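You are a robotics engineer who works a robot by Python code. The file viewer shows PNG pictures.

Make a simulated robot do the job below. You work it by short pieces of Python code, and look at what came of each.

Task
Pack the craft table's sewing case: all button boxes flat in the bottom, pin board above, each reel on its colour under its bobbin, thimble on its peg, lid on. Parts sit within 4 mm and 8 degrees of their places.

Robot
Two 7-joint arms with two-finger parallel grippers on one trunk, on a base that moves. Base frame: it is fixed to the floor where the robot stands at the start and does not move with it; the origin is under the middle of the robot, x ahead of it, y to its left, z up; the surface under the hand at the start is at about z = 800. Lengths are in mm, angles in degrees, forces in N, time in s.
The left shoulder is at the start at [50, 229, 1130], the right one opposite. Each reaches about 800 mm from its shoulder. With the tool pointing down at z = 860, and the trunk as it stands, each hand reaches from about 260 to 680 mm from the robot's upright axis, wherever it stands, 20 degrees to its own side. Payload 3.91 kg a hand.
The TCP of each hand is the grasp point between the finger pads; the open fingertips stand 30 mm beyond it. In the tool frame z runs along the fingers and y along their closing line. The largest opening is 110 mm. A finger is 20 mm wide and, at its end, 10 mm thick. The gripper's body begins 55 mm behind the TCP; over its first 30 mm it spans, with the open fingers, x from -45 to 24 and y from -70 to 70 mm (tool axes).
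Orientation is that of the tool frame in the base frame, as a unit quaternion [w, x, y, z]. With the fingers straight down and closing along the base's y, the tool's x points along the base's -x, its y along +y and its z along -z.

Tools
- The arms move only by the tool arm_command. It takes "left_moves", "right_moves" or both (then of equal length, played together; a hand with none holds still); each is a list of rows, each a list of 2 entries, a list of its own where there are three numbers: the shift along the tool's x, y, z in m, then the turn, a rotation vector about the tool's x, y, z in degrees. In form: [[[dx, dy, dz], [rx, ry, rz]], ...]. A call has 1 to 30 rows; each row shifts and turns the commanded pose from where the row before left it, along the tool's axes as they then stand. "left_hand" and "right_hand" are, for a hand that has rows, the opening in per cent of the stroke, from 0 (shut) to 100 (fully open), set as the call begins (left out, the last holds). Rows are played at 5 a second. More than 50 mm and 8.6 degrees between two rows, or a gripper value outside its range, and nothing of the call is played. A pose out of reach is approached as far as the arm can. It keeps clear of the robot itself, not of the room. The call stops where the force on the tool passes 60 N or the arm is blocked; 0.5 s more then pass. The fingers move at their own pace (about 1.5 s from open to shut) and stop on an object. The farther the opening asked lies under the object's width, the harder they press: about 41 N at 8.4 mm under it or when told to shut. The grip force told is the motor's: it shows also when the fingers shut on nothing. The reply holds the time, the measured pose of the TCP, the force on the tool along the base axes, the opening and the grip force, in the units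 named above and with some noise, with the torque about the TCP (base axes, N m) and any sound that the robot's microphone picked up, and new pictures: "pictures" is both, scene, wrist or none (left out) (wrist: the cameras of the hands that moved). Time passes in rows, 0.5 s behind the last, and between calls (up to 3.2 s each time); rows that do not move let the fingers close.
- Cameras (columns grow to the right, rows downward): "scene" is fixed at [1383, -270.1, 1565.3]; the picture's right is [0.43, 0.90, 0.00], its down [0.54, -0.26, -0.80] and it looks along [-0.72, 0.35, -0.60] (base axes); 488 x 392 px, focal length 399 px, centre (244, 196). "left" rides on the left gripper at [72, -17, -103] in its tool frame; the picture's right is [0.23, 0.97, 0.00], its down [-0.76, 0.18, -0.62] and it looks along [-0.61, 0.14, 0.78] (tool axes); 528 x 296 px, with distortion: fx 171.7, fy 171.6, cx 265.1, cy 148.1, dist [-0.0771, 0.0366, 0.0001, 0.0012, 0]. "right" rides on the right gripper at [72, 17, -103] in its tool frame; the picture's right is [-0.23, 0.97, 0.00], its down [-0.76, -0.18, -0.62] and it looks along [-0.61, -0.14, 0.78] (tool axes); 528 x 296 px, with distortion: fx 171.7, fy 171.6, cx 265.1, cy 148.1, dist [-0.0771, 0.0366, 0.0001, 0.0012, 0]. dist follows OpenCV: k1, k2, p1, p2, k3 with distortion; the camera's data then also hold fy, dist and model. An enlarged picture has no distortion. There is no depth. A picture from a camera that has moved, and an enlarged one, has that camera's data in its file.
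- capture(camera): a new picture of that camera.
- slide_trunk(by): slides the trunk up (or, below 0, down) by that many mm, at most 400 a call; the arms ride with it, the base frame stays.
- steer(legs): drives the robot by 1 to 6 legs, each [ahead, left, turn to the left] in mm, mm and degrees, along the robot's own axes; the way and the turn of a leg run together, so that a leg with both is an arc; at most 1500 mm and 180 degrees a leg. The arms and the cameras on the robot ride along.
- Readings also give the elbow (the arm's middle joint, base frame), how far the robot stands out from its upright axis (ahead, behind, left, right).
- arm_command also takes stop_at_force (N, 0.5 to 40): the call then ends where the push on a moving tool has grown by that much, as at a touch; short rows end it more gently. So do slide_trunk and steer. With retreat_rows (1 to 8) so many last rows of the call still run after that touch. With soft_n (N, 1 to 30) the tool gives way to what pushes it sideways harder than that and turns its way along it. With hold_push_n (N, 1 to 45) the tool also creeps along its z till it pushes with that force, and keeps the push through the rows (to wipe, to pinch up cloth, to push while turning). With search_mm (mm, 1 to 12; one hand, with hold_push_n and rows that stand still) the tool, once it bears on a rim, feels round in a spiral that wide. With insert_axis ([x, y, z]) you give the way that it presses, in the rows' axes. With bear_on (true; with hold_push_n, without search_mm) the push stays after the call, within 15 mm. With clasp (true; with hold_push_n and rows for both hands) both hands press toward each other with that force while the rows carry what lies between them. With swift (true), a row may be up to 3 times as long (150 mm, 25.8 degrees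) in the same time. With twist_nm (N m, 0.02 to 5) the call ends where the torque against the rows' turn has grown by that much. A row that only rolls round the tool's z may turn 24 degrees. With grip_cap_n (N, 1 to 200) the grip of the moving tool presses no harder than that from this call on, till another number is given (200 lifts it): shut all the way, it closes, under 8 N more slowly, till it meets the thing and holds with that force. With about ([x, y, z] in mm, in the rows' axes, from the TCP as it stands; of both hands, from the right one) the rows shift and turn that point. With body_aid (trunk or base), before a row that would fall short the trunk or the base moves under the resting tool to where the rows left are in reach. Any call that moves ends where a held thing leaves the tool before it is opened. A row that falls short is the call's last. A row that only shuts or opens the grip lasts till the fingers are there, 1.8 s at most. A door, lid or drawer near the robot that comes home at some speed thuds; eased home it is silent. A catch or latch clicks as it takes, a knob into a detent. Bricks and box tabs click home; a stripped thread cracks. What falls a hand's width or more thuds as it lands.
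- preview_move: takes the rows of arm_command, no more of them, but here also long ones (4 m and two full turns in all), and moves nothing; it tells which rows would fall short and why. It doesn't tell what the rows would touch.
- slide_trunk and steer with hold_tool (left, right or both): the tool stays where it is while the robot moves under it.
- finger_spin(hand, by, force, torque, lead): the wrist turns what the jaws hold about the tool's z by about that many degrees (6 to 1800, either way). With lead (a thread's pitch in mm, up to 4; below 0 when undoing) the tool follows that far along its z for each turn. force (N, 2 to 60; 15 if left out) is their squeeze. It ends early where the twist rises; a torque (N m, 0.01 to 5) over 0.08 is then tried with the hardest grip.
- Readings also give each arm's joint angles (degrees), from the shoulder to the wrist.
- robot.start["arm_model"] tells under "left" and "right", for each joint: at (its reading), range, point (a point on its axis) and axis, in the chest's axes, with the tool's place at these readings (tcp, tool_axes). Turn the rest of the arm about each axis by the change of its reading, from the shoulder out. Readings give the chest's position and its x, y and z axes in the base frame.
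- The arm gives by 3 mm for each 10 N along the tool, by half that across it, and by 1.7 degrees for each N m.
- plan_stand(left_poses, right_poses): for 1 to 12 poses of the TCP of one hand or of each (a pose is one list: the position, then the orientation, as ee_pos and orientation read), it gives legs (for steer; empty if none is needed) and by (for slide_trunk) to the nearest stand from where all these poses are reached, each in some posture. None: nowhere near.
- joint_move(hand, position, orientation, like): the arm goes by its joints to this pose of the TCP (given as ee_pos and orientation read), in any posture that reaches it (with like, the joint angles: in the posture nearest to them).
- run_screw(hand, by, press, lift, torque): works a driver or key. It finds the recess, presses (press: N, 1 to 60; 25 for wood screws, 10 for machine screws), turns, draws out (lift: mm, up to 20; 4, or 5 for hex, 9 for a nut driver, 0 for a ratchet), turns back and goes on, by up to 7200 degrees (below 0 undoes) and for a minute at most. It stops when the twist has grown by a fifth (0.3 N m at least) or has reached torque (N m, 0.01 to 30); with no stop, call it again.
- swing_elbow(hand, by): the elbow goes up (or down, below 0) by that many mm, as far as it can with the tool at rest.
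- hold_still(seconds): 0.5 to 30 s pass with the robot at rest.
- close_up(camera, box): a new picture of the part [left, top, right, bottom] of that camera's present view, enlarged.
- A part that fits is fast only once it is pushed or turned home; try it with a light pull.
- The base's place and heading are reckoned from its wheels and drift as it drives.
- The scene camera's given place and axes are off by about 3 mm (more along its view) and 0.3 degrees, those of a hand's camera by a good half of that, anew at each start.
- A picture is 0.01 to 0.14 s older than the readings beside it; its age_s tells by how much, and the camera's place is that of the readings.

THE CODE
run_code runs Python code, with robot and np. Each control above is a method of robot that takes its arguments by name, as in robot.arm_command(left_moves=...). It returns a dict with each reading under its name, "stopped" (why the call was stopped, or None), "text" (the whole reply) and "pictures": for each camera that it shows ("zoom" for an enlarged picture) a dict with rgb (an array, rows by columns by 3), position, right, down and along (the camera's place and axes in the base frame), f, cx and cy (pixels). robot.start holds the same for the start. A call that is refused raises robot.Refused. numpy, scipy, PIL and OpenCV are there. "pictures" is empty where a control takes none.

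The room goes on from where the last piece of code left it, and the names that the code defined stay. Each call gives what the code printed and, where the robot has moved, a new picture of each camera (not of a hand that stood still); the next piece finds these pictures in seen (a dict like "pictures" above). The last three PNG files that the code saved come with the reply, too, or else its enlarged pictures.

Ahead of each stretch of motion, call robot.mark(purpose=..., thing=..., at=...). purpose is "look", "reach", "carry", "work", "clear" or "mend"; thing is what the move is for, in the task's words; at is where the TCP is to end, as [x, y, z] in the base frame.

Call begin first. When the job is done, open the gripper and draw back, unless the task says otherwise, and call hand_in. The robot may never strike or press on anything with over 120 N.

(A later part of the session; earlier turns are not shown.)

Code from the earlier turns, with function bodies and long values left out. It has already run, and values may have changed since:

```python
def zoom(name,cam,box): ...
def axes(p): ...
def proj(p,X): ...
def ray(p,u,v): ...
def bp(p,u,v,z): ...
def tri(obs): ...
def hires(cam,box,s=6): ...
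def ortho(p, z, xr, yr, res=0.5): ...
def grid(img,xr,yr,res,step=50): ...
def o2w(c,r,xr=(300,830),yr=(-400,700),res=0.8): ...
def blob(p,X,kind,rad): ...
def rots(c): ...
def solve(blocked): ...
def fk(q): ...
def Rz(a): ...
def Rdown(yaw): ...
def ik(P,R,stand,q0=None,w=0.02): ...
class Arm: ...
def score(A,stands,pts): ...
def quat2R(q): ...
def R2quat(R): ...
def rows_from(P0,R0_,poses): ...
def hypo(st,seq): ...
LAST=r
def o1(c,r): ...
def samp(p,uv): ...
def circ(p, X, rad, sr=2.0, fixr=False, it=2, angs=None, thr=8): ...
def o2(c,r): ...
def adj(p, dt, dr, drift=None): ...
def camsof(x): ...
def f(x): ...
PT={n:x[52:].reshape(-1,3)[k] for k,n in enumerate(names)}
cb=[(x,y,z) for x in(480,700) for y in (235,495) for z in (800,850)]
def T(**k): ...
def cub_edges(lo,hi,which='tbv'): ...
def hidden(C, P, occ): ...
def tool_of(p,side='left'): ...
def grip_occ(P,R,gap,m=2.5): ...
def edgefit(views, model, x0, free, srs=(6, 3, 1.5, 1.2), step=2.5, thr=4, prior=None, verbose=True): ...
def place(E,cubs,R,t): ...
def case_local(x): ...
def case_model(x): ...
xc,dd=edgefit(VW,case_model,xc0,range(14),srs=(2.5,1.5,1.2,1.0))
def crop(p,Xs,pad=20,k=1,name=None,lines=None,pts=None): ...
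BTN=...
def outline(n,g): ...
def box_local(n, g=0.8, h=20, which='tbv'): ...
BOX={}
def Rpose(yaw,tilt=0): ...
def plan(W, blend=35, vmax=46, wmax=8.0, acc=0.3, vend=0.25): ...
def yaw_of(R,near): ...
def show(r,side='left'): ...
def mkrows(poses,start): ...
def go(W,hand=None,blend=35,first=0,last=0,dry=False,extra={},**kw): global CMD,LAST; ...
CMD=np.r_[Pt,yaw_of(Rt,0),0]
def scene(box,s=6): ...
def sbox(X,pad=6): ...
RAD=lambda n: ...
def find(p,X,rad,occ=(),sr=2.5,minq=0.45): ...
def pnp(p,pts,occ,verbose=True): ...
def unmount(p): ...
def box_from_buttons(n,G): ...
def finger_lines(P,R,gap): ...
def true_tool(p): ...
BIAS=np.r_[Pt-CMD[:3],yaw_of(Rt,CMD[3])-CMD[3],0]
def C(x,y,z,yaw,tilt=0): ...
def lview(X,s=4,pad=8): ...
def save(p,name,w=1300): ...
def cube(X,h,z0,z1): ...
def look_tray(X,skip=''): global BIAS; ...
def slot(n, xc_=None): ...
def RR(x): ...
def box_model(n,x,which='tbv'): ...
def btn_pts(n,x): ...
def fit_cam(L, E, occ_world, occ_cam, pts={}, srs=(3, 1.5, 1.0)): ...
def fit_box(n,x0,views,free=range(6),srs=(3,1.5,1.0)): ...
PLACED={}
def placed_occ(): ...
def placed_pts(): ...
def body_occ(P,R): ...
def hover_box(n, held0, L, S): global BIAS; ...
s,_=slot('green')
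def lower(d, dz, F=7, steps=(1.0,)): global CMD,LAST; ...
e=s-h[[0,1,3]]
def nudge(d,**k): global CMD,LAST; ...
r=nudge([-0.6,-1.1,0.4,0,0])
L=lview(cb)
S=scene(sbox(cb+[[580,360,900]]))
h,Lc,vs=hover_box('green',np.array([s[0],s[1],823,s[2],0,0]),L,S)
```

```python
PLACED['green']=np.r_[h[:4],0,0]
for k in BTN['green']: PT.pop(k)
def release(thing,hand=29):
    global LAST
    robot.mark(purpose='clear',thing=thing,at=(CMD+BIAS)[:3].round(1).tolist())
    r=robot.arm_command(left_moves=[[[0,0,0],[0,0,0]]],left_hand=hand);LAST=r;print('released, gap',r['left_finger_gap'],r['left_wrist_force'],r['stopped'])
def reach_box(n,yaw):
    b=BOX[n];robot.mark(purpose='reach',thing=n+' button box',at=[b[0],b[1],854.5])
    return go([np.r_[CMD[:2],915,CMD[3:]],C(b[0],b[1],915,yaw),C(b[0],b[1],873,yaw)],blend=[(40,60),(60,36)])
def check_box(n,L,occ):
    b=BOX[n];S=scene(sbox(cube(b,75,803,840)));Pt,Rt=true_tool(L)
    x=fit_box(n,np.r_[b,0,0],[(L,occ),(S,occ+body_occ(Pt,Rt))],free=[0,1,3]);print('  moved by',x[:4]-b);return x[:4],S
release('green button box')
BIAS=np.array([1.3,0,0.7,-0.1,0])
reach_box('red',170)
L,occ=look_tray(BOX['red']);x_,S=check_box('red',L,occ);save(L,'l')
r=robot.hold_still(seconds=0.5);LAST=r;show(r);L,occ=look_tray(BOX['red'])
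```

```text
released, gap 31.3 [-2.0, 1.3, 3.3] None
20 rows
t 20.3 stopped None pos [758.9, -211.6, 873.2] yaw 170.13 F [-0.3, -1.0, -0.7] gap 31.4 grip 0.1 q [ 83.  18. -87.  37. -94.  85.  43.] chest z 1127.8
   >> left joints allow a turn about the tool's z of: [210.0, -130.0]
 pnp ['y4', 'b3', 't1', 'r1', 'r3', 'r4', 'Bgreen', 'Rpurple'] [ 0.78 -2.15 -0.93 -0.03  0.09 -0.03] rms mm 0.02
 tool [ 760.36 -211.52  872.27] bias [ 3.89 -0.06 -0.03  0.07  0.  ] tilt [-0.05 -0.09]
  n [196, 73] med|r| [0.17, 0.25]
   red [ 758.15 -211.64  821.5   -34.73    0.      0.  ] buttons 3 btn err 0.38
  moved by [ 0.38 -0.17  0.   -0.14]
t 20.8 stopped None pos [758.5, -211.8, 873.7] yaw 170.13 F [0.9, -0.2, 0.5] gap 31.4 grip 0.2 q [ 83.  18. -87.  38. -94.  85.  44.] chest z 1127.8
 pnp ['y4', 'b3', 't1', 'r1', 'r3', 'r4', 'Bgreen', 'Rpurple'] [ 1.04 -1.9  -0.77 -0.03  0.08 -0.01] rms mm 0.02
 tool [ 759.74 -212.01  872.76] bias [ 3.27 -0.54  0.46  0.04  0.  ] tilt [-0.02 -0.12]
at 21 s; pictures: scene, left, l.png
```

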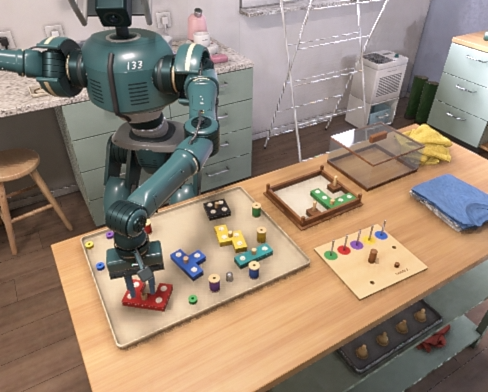

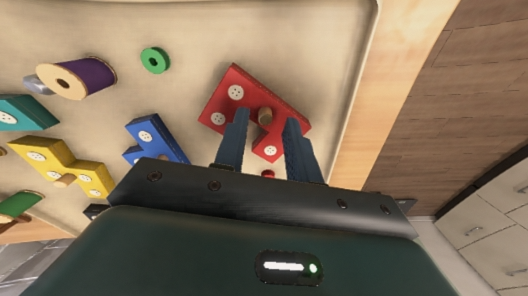

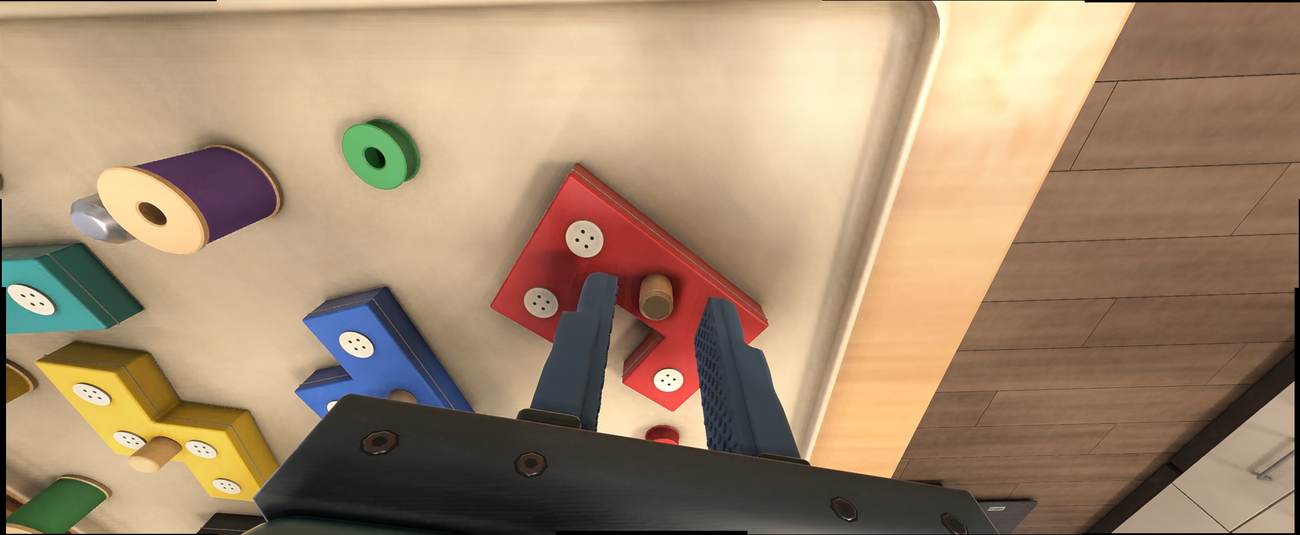

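```python
for n in BOX: BOX[n][2]=820.5
def refit_placed(S,occ=[]):
    for n in PLACED:
        oc=case_model(xc)[1]+[o for m,x in PLACED.items() if m!=n for o in box_model(m,x)[1]]+occ
        x=fit_box(n,PLACED[n],[(S,oc)],free=[0,1,3],srs=(1.5,1.0));print('     change',x[:4]-PLACED[n][:4],'off slot',x[[0,1,3]]-slot(n)[0])
S=scene(sbox(cb));refit_placed(S)
def down_box(n,yaw,z=855.5):
    b=BOX[n];robot.mark(purpose='reach',thing=n+' button box',at=[b[0],b[1],z])
    return go([C(b[0],b[1],z,yaw)],vmax=12,acc=0.5)
down_box('red',170)
L,occ=look_tray(BOX['red']);save(L,'l')
```

```text
n [141] med|r| [0.07]
   green [649.97 382.42 823.31   5.18   0.     0.  ] buttons 4 btn err 0.05
     change [-0.11  0.08  0.   -0.04] off slot [ 0.9   0.12 -0.07]
4 rows
t 21.8 stopped None pos [755.5, -211.7, 855.7] yaw 170.13 F [0.1, -0.2, -0.5] gap 31.4 grip 0.0 q [ 81.  18. -88.  38. -95.  83.  44.] chest z 1127.8
   >> left joints allow a turn about the tool's z of: [210.0, -130.0]
 pnp ['y4', 'b3', 'r1', 'r3', 'r4', 'Bgreen', 'Rpurple'] [ 0.74 -1.69  0.17 -0.13  0.03 -0.14] rms mm 0.03
 tool [ 757.98 -211.32  855.76] bias [ 3.48 -0.39  0.71  0.15  0.  ] tilt [-0.02 -0.12]
at 22 s; pictures: scene, left, l.png
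```

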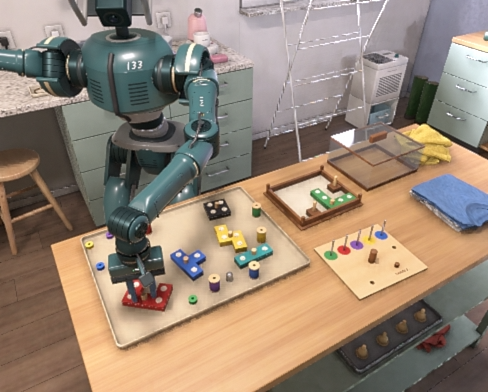

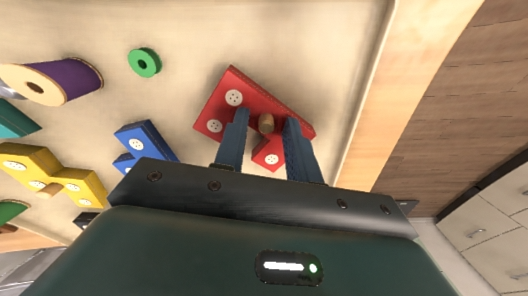

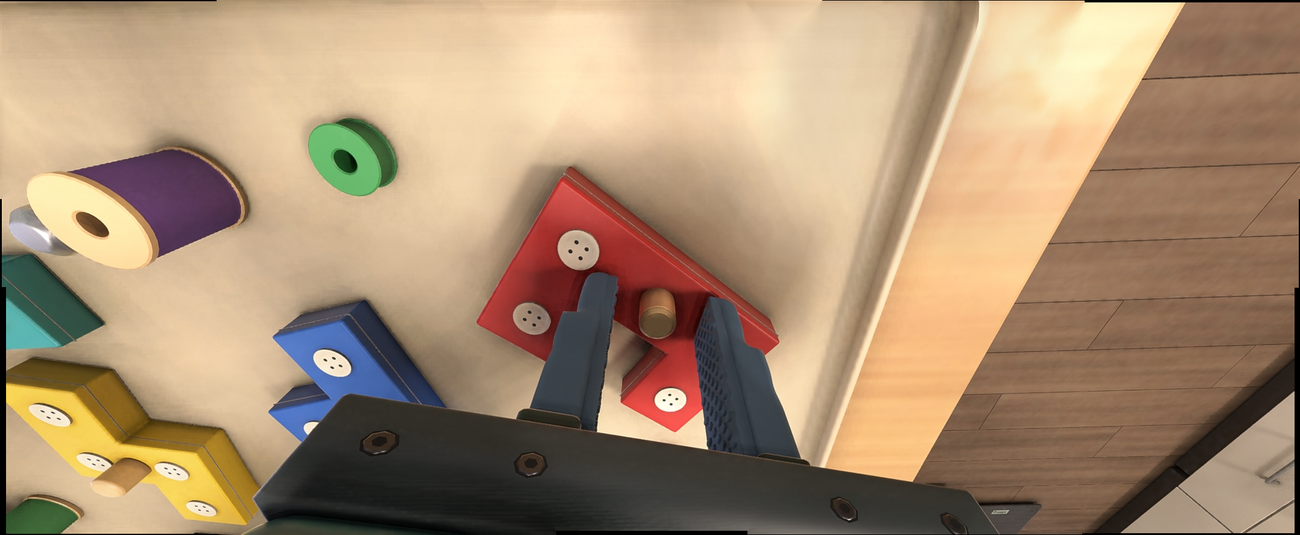

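```python
CB=np.array([1.7,0.7,1.0,-0.12,0])
def carry_box(n,dyaw,hover=882.0):
    global BIAS
    s,_=slot(n);b=BOX[n];yw0=CMD[3]+BIAS[3];d=s[2]-b[3];d=dyaw+(d-dyaw+180)%360-180
    robot.mark(purpose='carry',thing=n+' button box',at=[s[0],s[1],858]);BIAS=CB.copy()
    for k in BTN[n]: PT.pop(k,None)
    r=go([np.r_[CMD[:2],937,CMD[3:]],C(s[0],s[1],937,yw0+d),C(s[0],s[1],hover,yw0+d)],hand=0,first=1,last=2,blend=[(38,60),(60,36)])
    return meas_box(n,hover-35.1)
def meas_box(n,z):
    s,_=slot(n);L=lview(cb);S=scene(sbox(cb+[[580,360,900]]))
    h,Lc,vs=hover_box(n,np.array([s[0],s[1],z,s[2],0,0]),L,S)
    fit_box(n,h,vs[:1]);print('slot - box',s-h[[0,1,3]])
    E=box_model(n,h)[0];crop(Lc,cb,0,0.6,'l',lines=np.concatenate([E,case_model(xc)[0][:8]]));crop(S,cb,10,None,'s',lines=E)
    return h
h=carry_box('red',-140)
```

```text
26 rows
t 27.6 stopped None pos [622.1, 310.5, 881.8] yaw 30.27 F [0.4, 0.1, -1.2] gap 11.6 grip 41.4 q [  79.  113.  -93.  105.  -89.   76. -124.] chest z 1125.9
   >> left joints allow a turn about the tool's z of: [40.0, -290.0]
  n [821] med|r| [0.09]
  case shift [ 0.02  0.01 -0.01]
  n [608] med|r| [0.12]
  cam corr [ 0.08 -0.74  1.34 -0.1  -0.06 -0.2 ] ['g1']
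  tool [622.26 311.26 880.73] bias [ 2.63  0.73 -0.27  0.3   0.  ] tilt [-0.07  0.04]
  n [167, 196] med|r| [0.2, 0.19]
   red [622.   311.7  845.86 185.62  -0.14  -0.  ] buttons 6 btn err 0.32
  n [166] med|r| [0.08]
   red [622.12 311.54 845.31 185.42  -1.03   0.06] buttons 2 btn err 0.18
slot - box [-0.67 -0.47 -0.38]
at 28 s; pictures: scene, left, l.png, s.png
```

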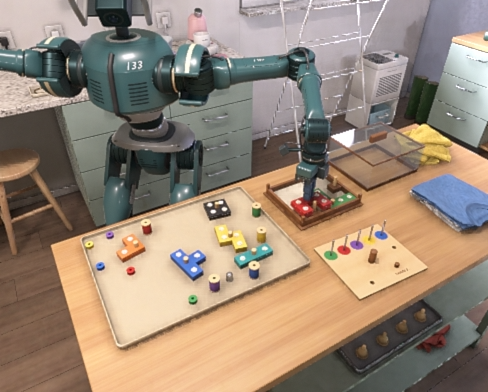

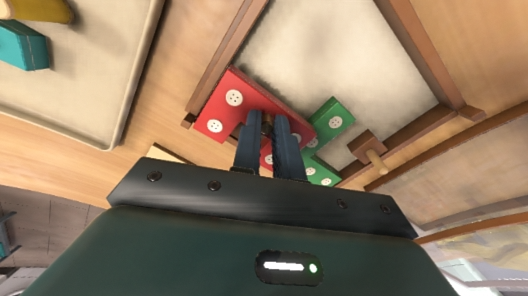

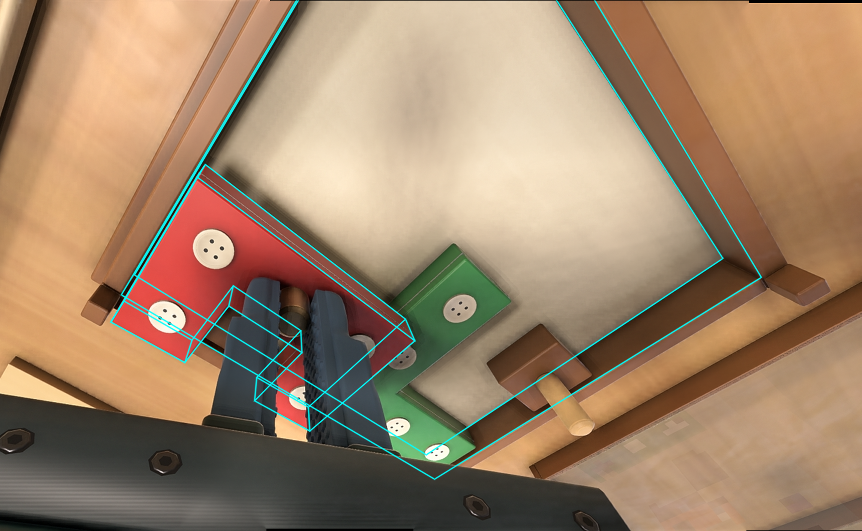

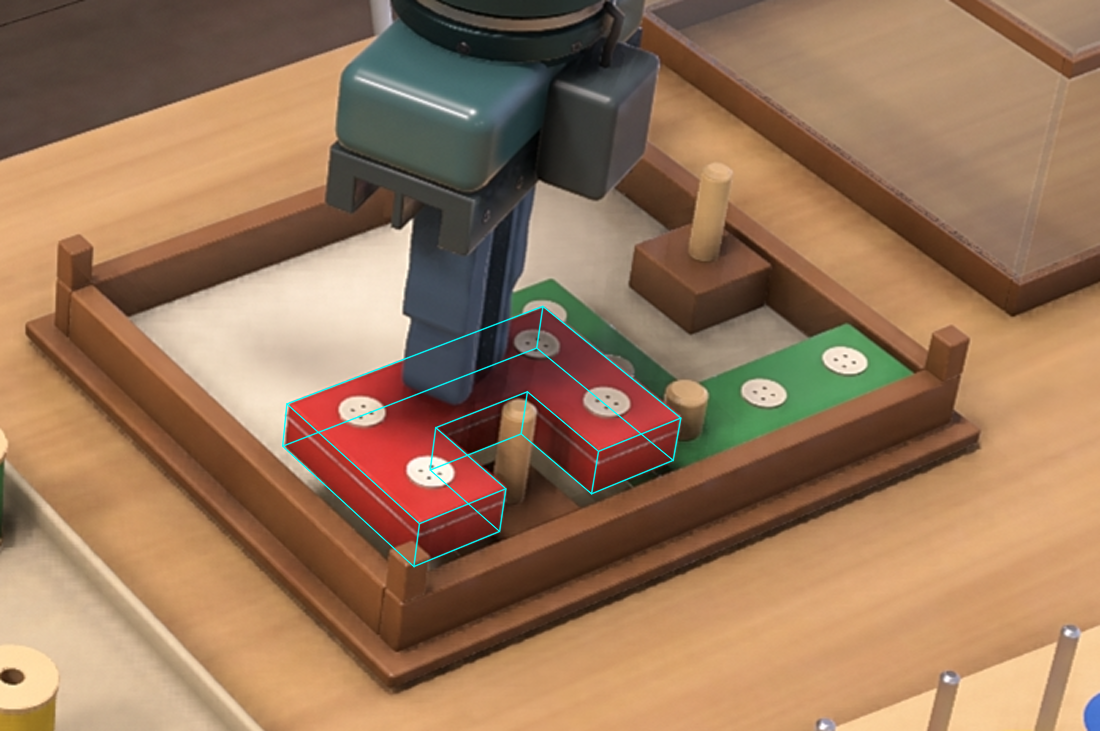

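```python
r=lower([-0.6,-0.45,-0.3],22.9)
h=meas_box('red',823.3)
```

```text
t 29.2 stopped None pos [621.8, 308.6, 858.0] yaw 29.80 F [0.0, -0.7, 0.8] gap 11.6 grip 41.3 q [  83.  112. -101.  104.  -92.   72. -124.] chest z 1134.2
   >> left joints allow a turn about the tool's z of: [40.0, -290.0]
  n [771] med|r| [0.09]
  case shift [0.   0.05 0.  ]
  n [592] med|r| [0.16]
  cam corr [-0.98  0.75  0.76 -0.01 -0.07 -0.19] ['g1', 'g2']
  tool [621.65 309.89 858.59] bias [ 2.62 -0.18  0.49  0.13  0.  ] tilt [-0.02 -0.03]
  n [142, 87] med|r| [0.08, 0.12]
   red [621.45 310.26 823.65 185.19   0.13  -0.12] buttons 5 btn err 0.32
  n [143] med|r| [0.07]
   red [621.39 310.18 823.67 185.18  -0.02  -0.12] buttons 2 btn err 0.08
slot - box [-0.12  0.97  0.05]
at 29 s; pictures: scene, left, l.png, s.png
```

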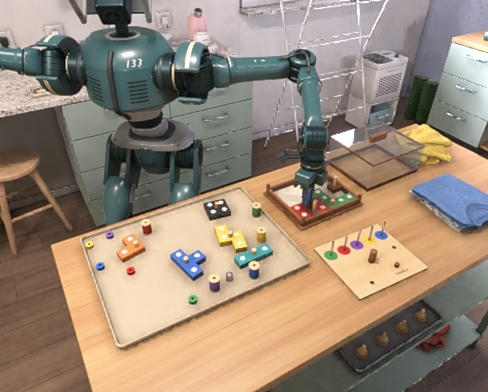

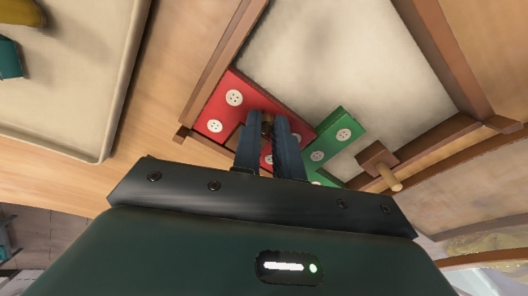

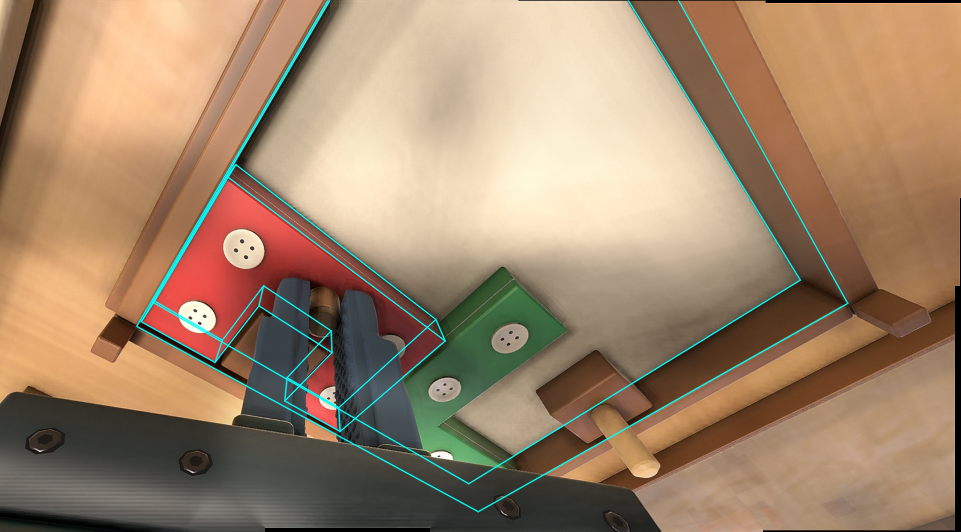

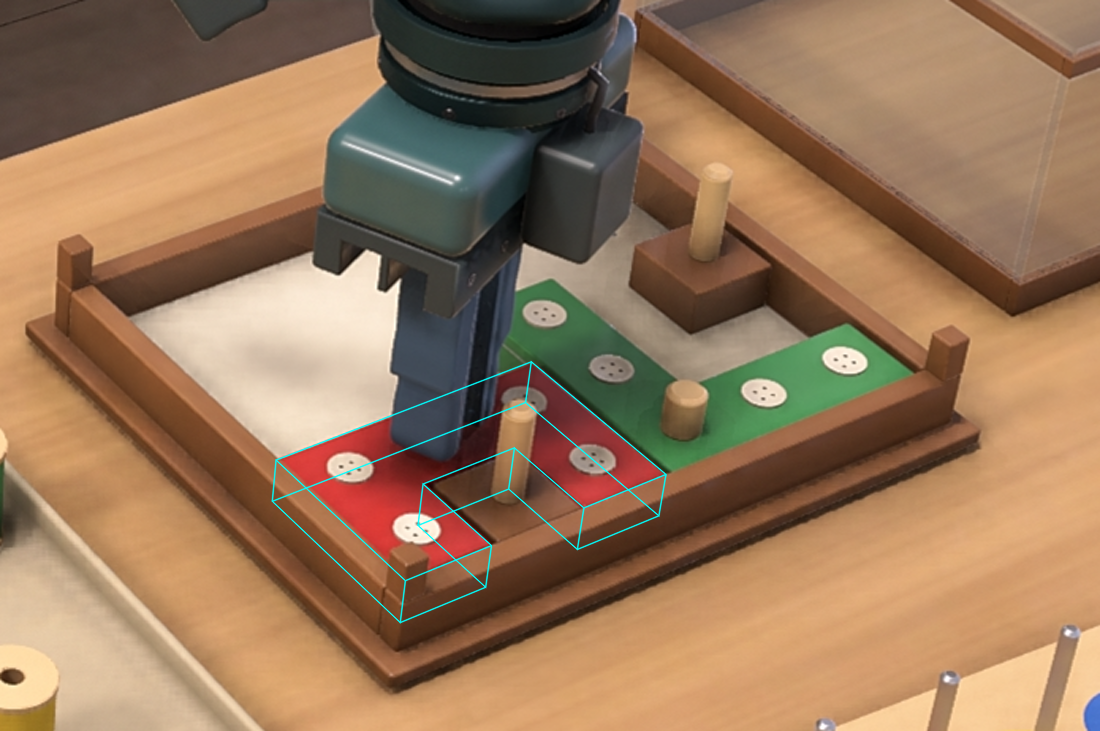

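```python
PLACED['red']=np.r_[h[:2],823.3,h[3],0,0]
release('red button box')
TB=np.array([2.2,-0.4,0.4,0,0])
def next_box(n,yaw):
    global BIAS
    BIAS=TB.copy();reach_box(n,yaw)
    L,occ=look_tray(BOX[n]);x_,S=check_box(n,L,occ);save(L,'l',900)
    S=scene(sbox(cb));refit_placed(S,body_occ(*true_tool(L)));save(S,'s',700);return x_
x_=next_box('blue',100)
```

```text
released, gap 31.5 [0.2, -0.4, 0.3] None
14 rows
t 33.2 stopped None pos [690.1, -89.2, 873.5] yaw 100.30 F [0.3, 0.5, 1.4] gap 31.5 grip 0.0 q [ 81.  49. -89.  86. -96.  84.  -9.] chest z 1130.7
   >> left joints allow a turn about the tool's z of: [160.0, -180.0]
 pnp ['o1', 'o2', 'b2', 'b3', 'Rred', 'Bgreen', 'Rpurple'] [-1.42 -1.27  1.3   0.01  0.11 -0.19] rms mm 0.04
 tool [692.08 -90.24 872.57] bias [ 3.81 -1.81 -0.03  0.17  0.  ] tilt [0.06 0.17]
  n [128, 144] med|r| [0.06, 0.14]
   blue [690.49 -88.85 820.5   16.36   0.     0.  ] buttons 4 btn err 0.04
  moved by [ 0.01 -0.01  0.   -0.  ]
  n [121] med|r| [0.04]
   green [649.96 382.43 823.31   5.16   0.     0.  ] buttons 4 btn err 0.06
     change [-0.12  0.09  0.   -0.05] off slot [ 0.89  0.13 -0.08]
  n [105] med|r| [0.14]
   red [621.16 310.66 823.3  185.2    0.     0.  ] buttons 3 btn err 0.22
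     change [-0.3   0.4   0.    0.01] off slot [-0.17 -0.57 -0.04]
at 33 s; pictures: scene, left, l.png, s.png
```

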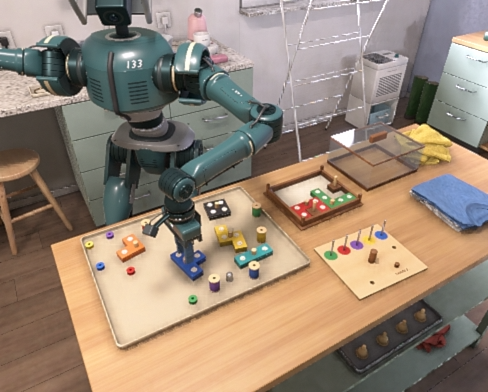

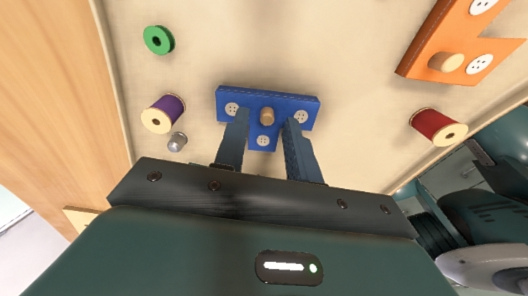

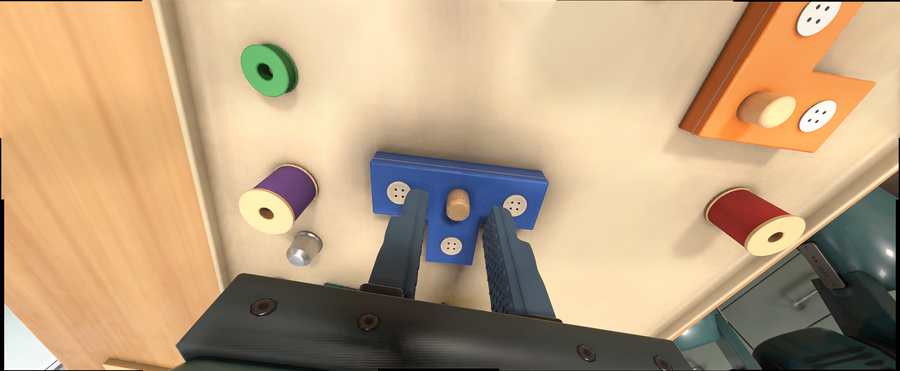

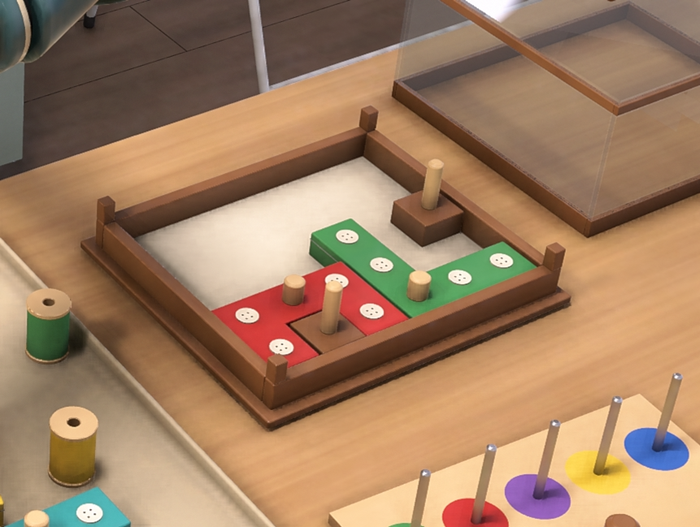

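```python
PLACED['red'][:2]=[621.25,310.55];PLACED['green'][:2]=[649.97,382.42]
def take_box(n,yaw,dyaw):
    down_box(n,yaw)
    L,occ=look_tray(BOX[n]);x_,S=check_box(n,L,occ);Pt,Rt=true_tool(L)
    off=Rt.T@(np.r_[x_[:2],Pt[2]]-Pt);print('knob in tool',off)
    assert np.abs(off[:2]).max()<2.2 and np.abs(x_[:2]-BOX[n][:2]).max()<1
    return carry_box(n,dyaw)
CB=np.array([2.3,0.3,0.3,0.1,0])
h=take_box('blue',100,-11)
```

```text
4 rows
t 34.3 stopped None pos [688.3, -88.8, 857.7] yaw 100.14 F [0.4, 0.2, -1.0] gap 31.5 grip 0.1 q [ 80.  50. -90.  87. -96.  82.  -9.] chest z 1130.7
   >> left joints allow a turn about the tool's z of: [160.0, -180.0]
 pnp ['o1', 'o2', 'b2', 'Rred', 'Bgreen', 'Rpurple'] [-1.55 -1.08  1.2  -0.05  0.12 -0.12] rms mm 0.03
 tool [689.62 -88.45 856.51] bias [ 2.95 -1.42  0.97  0.28  0.  ] tilt [0.1  0.14]
  n [130, 126] med|r| [0.04, 0.16]
   blue [690.48 -88.85 820.5   16.34   0.     0.  ] buttons 2 btn err 0.03
  moved by [ 0.01 -0.01  0.   -0.01]
knob in tool [ 0.54 -0.78  0.  ]
17 rows
t 38.3 stopped None pos [555.9, 270.4, 883.1] yaw 89.19 F [-0.3, 0.0, -0.6] gap 11.5 grip 41.2 q [ 85. 121. -99. 123. -95.  78. -55.] chest z 1130.9
   >> left joints allow a turn about the tool's z of: [110.0, -230.0]
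  n [867] med|r| [0.09]
  case shift [ 0.04  0.04 -0.01]
  n [324] med|r| [0.15]
  cam corr [-0.17  0.61  1.42  0.2   0.   -0.19] ['r1', 'r2', 'r3', 'r4', 'Dpurple']
  tool [556.39 271.05 881.92] bias [2.2  0.34 0.22 0.23 0.  ] tilt [ 0.01 -0.05]
  n [123, 153] med|r| [0.06, 0.09]
   blue [556.05 270.45 845.86   5.36   0.09   0.37] buttons 4 btn err 0.23
  n [123] med|r| [0.04]
   blue [556.   270.35 846.06   5.21   0.06   0.07] buttons 2 btn err 0.03
slot - box [ 0.45  0.56 -0.11]
at 38 s; pictures: scene, left, l.png, s.png
```

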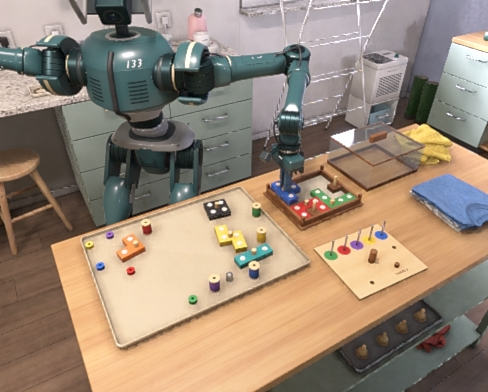

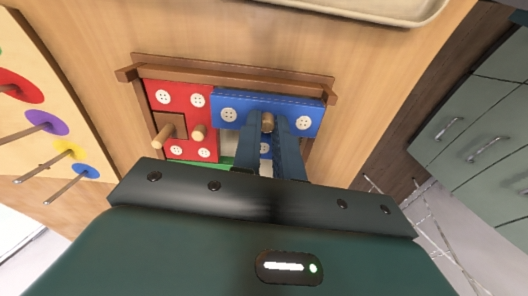

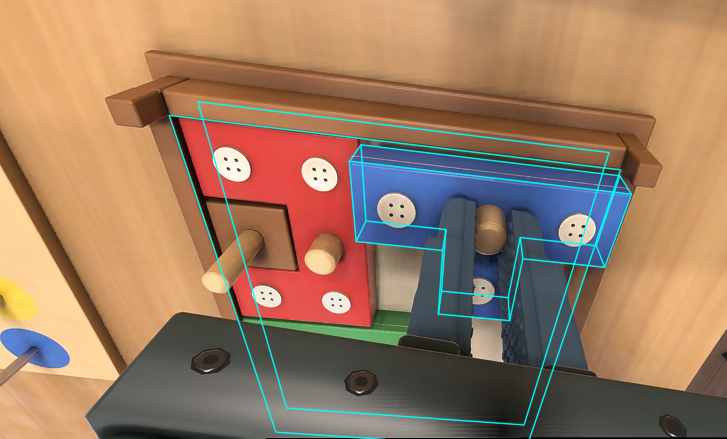

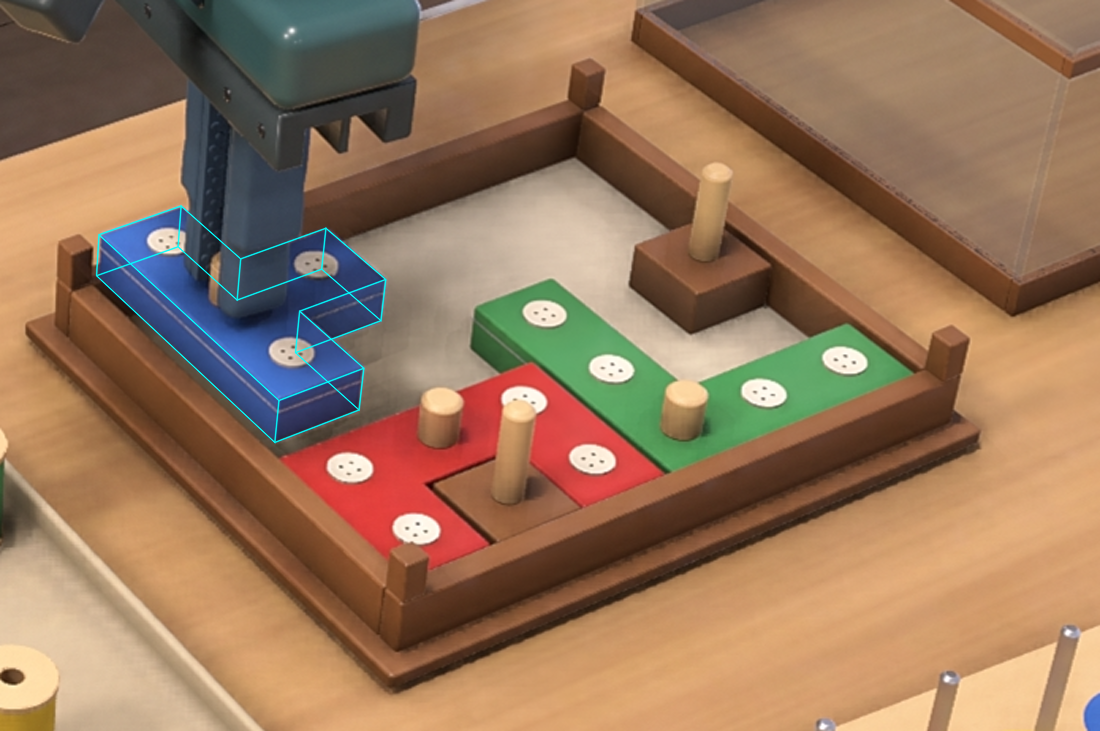

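```python
r=lower([0.35,0.4,0],846.0-823.3+0.7)
h=meas_box('blue',823.3)
```

```text
t 40.0 stopped None pos [556.3, 269.7, 859.8] yaw 89.19 F [-0.2, -0.4, 3.3] gap 11.5 grip 41.0 q [  84.  119. -103.  122.  -97.   73.  -54.] chest z 1131.0
   >> left joints allow a turn about the tool's z of: [110.0, -230.0]
  n [813] med|r| [0.08]
  case shift [ 0.04  0.05 -0.02]
  n [401] med|r| [0.14]
  cam corr [-1.42 -0.81  0.43  0.15  0.04 -0.17] ['r3', 'r4', 'Dpurple']
  tool [557.14 270.72 859.45] bias [ 2.59 -0.39  1.15  0.28  0.  ] tilt [-0.   -0.01]
  n [74, 67] med|r| [0.05, 0.28]
   blue [556.79 270.24 823.5    5.4   -0.01   0.1 ] buttons 4 btn err 0.19
  n [73] med|r| [0.04]
   blue [556.74 270.14 823.6    5.25  -0.04  -0.13] buttons 2 btn err 0.1
slot - box [-0.29  0.77 -0.15]
at 40 s; pictures: scene, left, l.png, s.png
```

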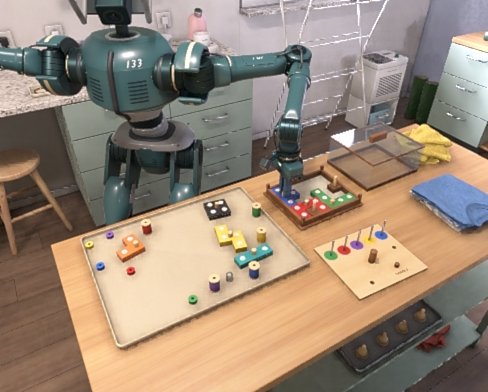

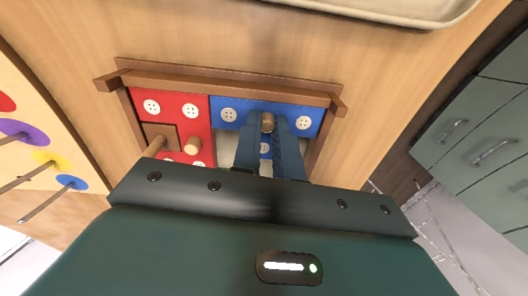

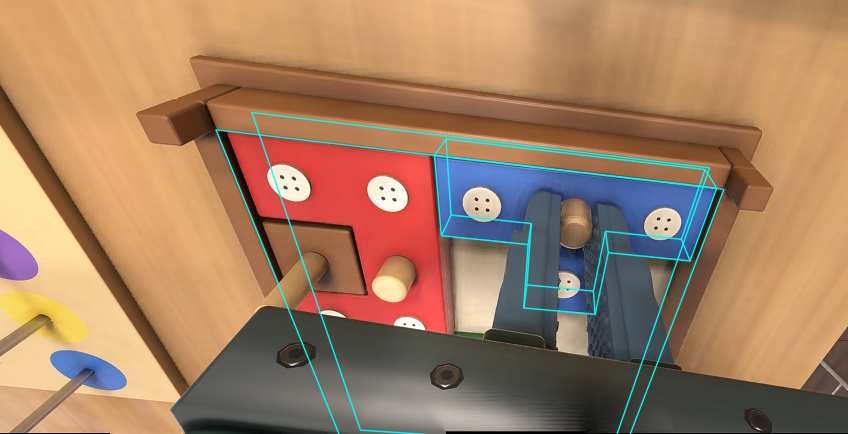

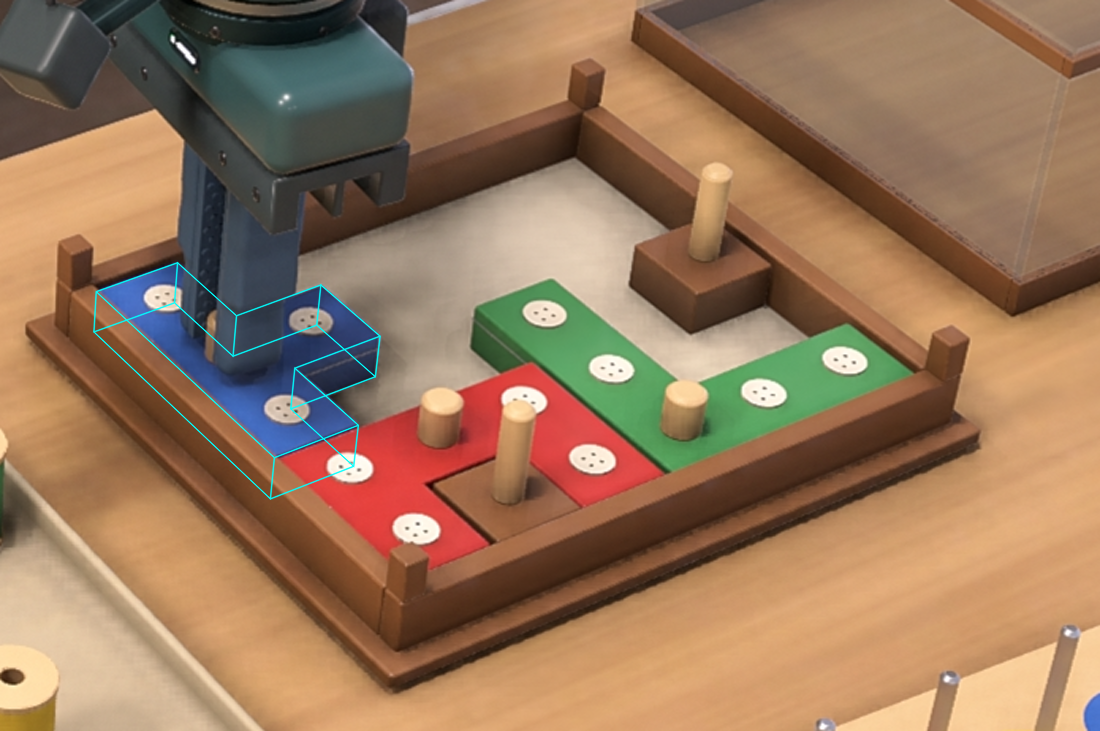

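```python
PLACED['blue']=np.r_[h[:2],823.3,h[3],0,0]
release('blue button box')
TB=np.array([3.0,-1.2,0.5,0.1,0])
x_=next_box('yellow',115)
```

```text
released, gap 31.7 [-0.2, -0.1, -0.8] None
10 rows
t 43.3 stopped None pos [646.6, 50.6, 873.1] yaw 114.91 F [0.0, 0.1, 0.0] gap 31.7 grip 0.1 q [ 81.  76. -92. 109. -96.  80.   2.] chest z 1132.4
   >> left joints allow a turn about the tool's z of: [170.0, -170.0]
 pnp ['k1', 'k3', 'y2', 'y4', 't1', 't2', 'Ryellow'] [-1.97 -0.73  0.65  0.07  0.05 -0.09] rms mm 0.02
 tool [647.9   51.61 872.7 ] bias [ 1.62 -0.19  0.2   0.06  0.  ] tilt [0.06 0.01]
  n [174, 146] med|r| [0.07, 0.11]
   yellow [649.32  50.53 820.5   -9.08   0.     0.  ] buttons 4 btn err 0.07
  moved by [ 0.04 -0.07  0.    0.08]
  n [121] med|r| [0.03]
   green [649.95 382.43 823.31   5.15   0.     0.  ] buttons 4 btn err 0.06
     change [-0.02  0.01  0.   -0.07] off slot [ 0.88  0.13 -0.1 ]
  n [105] med|r| [0.09]
   red [621.06 310.75 823.3  185.07   0.     0.  ] buttons 3 btn err 0.23
     change [-0.19  0.2   0.   -0.13] off slot [-0.27 -0.48 -0.18]
  n [90] med|r| [0.13]
   blue [556.53 270.55 823.3    5.22   0.     0.  ] buttons 3 btn err 0.07
     change [-0.26  0.31  0.   -0.18] off slot [ 0.03 -0.46 -0.02]
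at 43 s; pictures: scene, left, l.png, s.png
```

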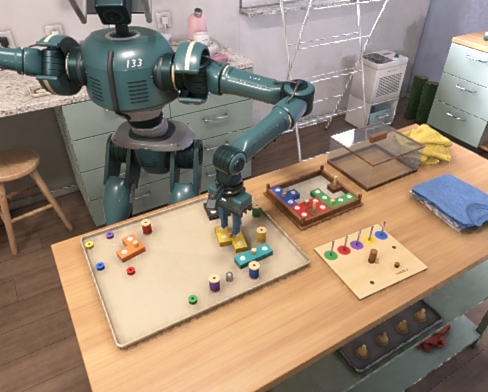

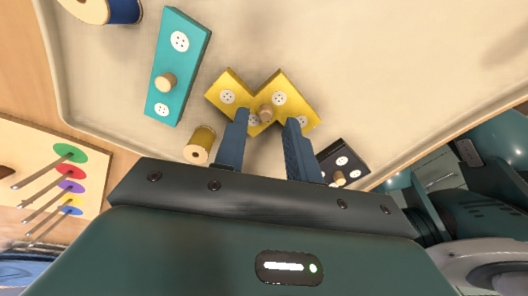

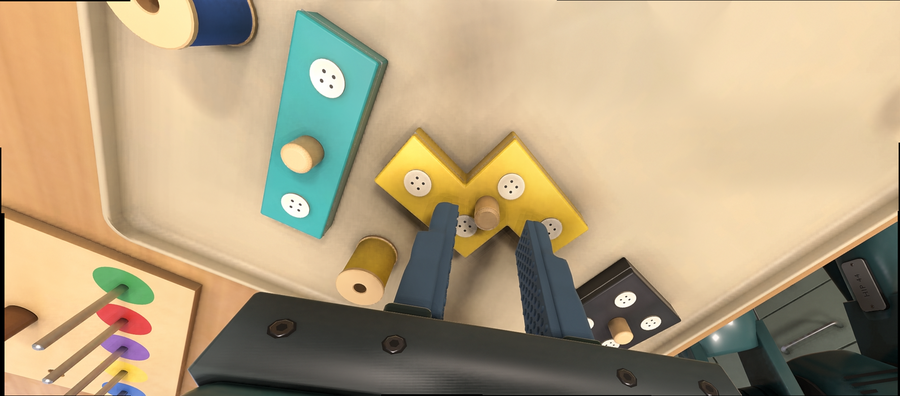

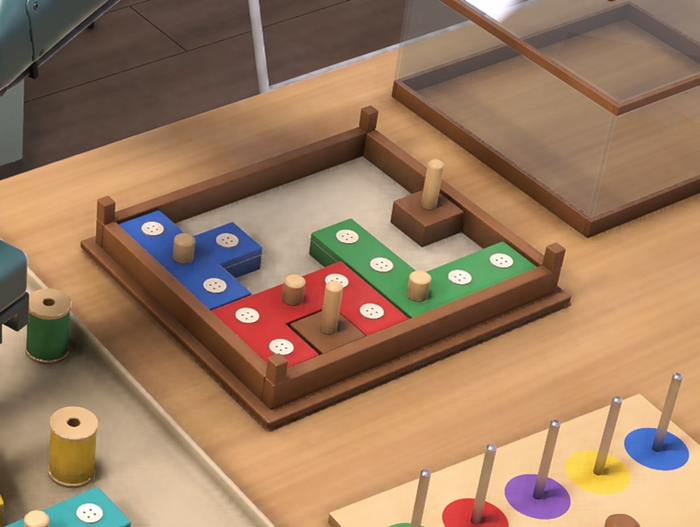

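```python
PLACED['red']=np.array([621.42,310.35,823.6,185.15,0,0]);PLACED['blue']=np.array([556.8,270.25,823.6,5.25,0,0]);PLACED['green']=np.array([650.15,382.25,823.5,5.17,0,0])
h=take_box('yellow',115,-76)
```

```text
4 rows
t 44.3 stopped None pos [649.4, 49.4, 856.2] yaw 114.75 F [-0.2, -0.6, -0.4] gap 31.7 grip 0.1 q [ 79.  75. -93. 108. -97.  78.   2.] chest z 1132.4
   >> left joints allow a turn about the tool's z of: [170.0, -170.0]
 pnp ['k3', 'y2', 'y3', 'y4', 't1', 't2'] [-2.2  -0.82  0.31 -0.02  0.02 -0.06] rms mm 0.02
 tool [651.08  49.86 855.87] bias [ 3.42 -0.92  0.56 -0.05  0.  ] tilt [ 0.09 -0.01]
  n [169, 105] med|r| [0.07, 0.13]
   yellow [649.3   50.54 820.5   -9.08   0.     0.  ] buttons 4 btn err 0.07
  moved by [ 0.02 -0.05  0.    0.07]
knob in tool [-1.37  1.33 -0.  ]
Traceback (most recent call last):
  File "code40", line 3, in <module>
    h=take_box('yellow',115,-76)
  File "code37", line 8, in take_box
    return carry_box(n,dyaw)
  File "code34", line 8, in carry_box
    r=go([np.r_[CMD[:2],937,CMD[3:]],C(s[0],s[1],937,yw0+d),C(s[0],s[1],hover,yw0+d)],hand=0,first=1,last=2,blend=[(38,60),(60,36)])
  File "code22", line 31, in go
    assert len(rows)<=30,len(rows)
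           ^^^^^^^^^^^^^
AssertionError: 40
at 44 s; pictures: scene, left, 642_zoom.png, 643_zoom.png, 644_zoom.png
```

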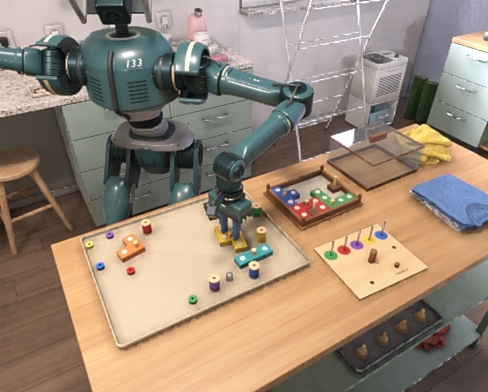

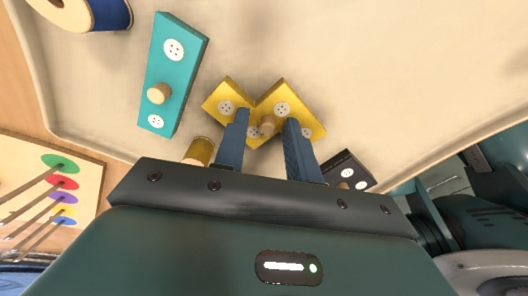

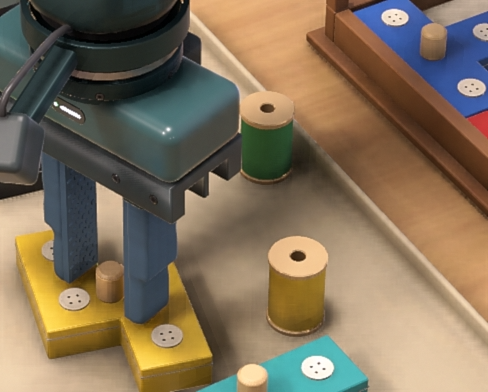

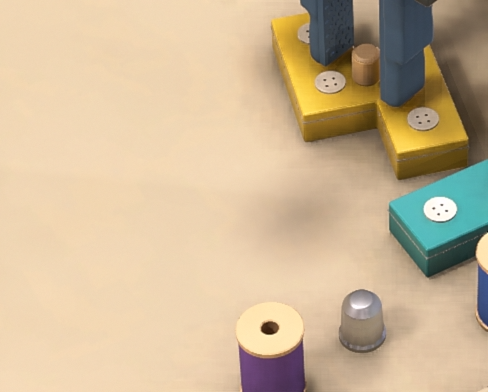

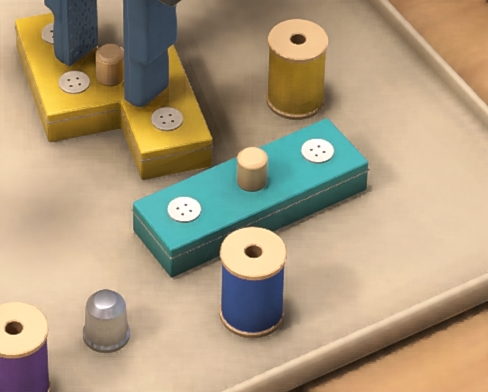

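```python
YK=-1
def carry_box(n,dyaw,hover=882.0,offx=0):
    global BIAS
    s,_=slot(n);b=BOX[n];yw0=CMD[3]+BIAS[3];d=s[2]-b[3];d=dyaw+(d-dyaw+180)%360-180
    robot.mark(purpose='carry',thing=n+' button box',at=[s[0],s[1],858]);BIAS=CB.copy()
    for k in BTN[n]: PT.pop(k,None)
    t=s[:2]-(Rdown(yw0+d)@[offx,0,0])[:2]
    r=go([np.r_[CMD[:2],937,CMD[3:]],C(t[0],t[1],937,yw0+d),C(t[0],t[1],hover,yw0+d)],hand=0,first=1,last=3,blend=[(38,60),(60,36)])
    return meas_box(n,hover-35.1)
def take_box(n,yaw,dyaw):
    down_box(n,yaw)
    L,occ=look_tray(BOX[n]);x_,S=check_box(n,L,occ);Pt,Rt=true_tool(L)
    off=Rt.T@(np.r_[x_[:2],Pt[2]]-Pt);print('knob in tool',off)
    assert np.abs(off[:2]).max()<2.5 and np.abs(x_[:2]-BOX[n][:2]).max()<1
    return carry_box(n,dyaw,offx=off[0])
h=carry_box('yellow',-76,offx=-1.37)
```

```text
19 rows
t 48.7 stopped None pos [563.0, 338.9, 883.7] yaw 39.52 F [0.6, 0.0, 0.0] gap 11.3 grip 40.9 q [  88.  126. -100.  113.  -94.   79. -119.] chest z 1128.1
   >> left joints allow a turn about the tool's z of: [50.0, -290.0]
  n [925] med|r| [0.09]
  case shift [ 0.01  0.02 -0.  ]
  n [691] med|r| [0.15]
  cam corr [-0.69 -0.13  0.39  0.09 -0.05 -0.14] ['r1', 'r2', 'r3', 'r4', 'b1', 'b2', 'b3']
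  tool [563.75 340.5  882.34] bias [-0.14  1.14  0.64  0.2   0.  ] tilt [ 0.06 -0.02]
  n [162, 167] med|r| [0.11, 0.16]
   yellow [564.69 341.64 847.07 -84.45   0.24   0.31] buttons 5 btn err 0.08
  n [163] med|r| [0.05]
   yellow [564.58 341.56 847.43 -84.57   0.04   0.14] buttons 3 btn err 0.09
slot - box [ 2.55 -1.12 -0.31]
at 49 s; pictures: scene, left, l.png, s.png
```

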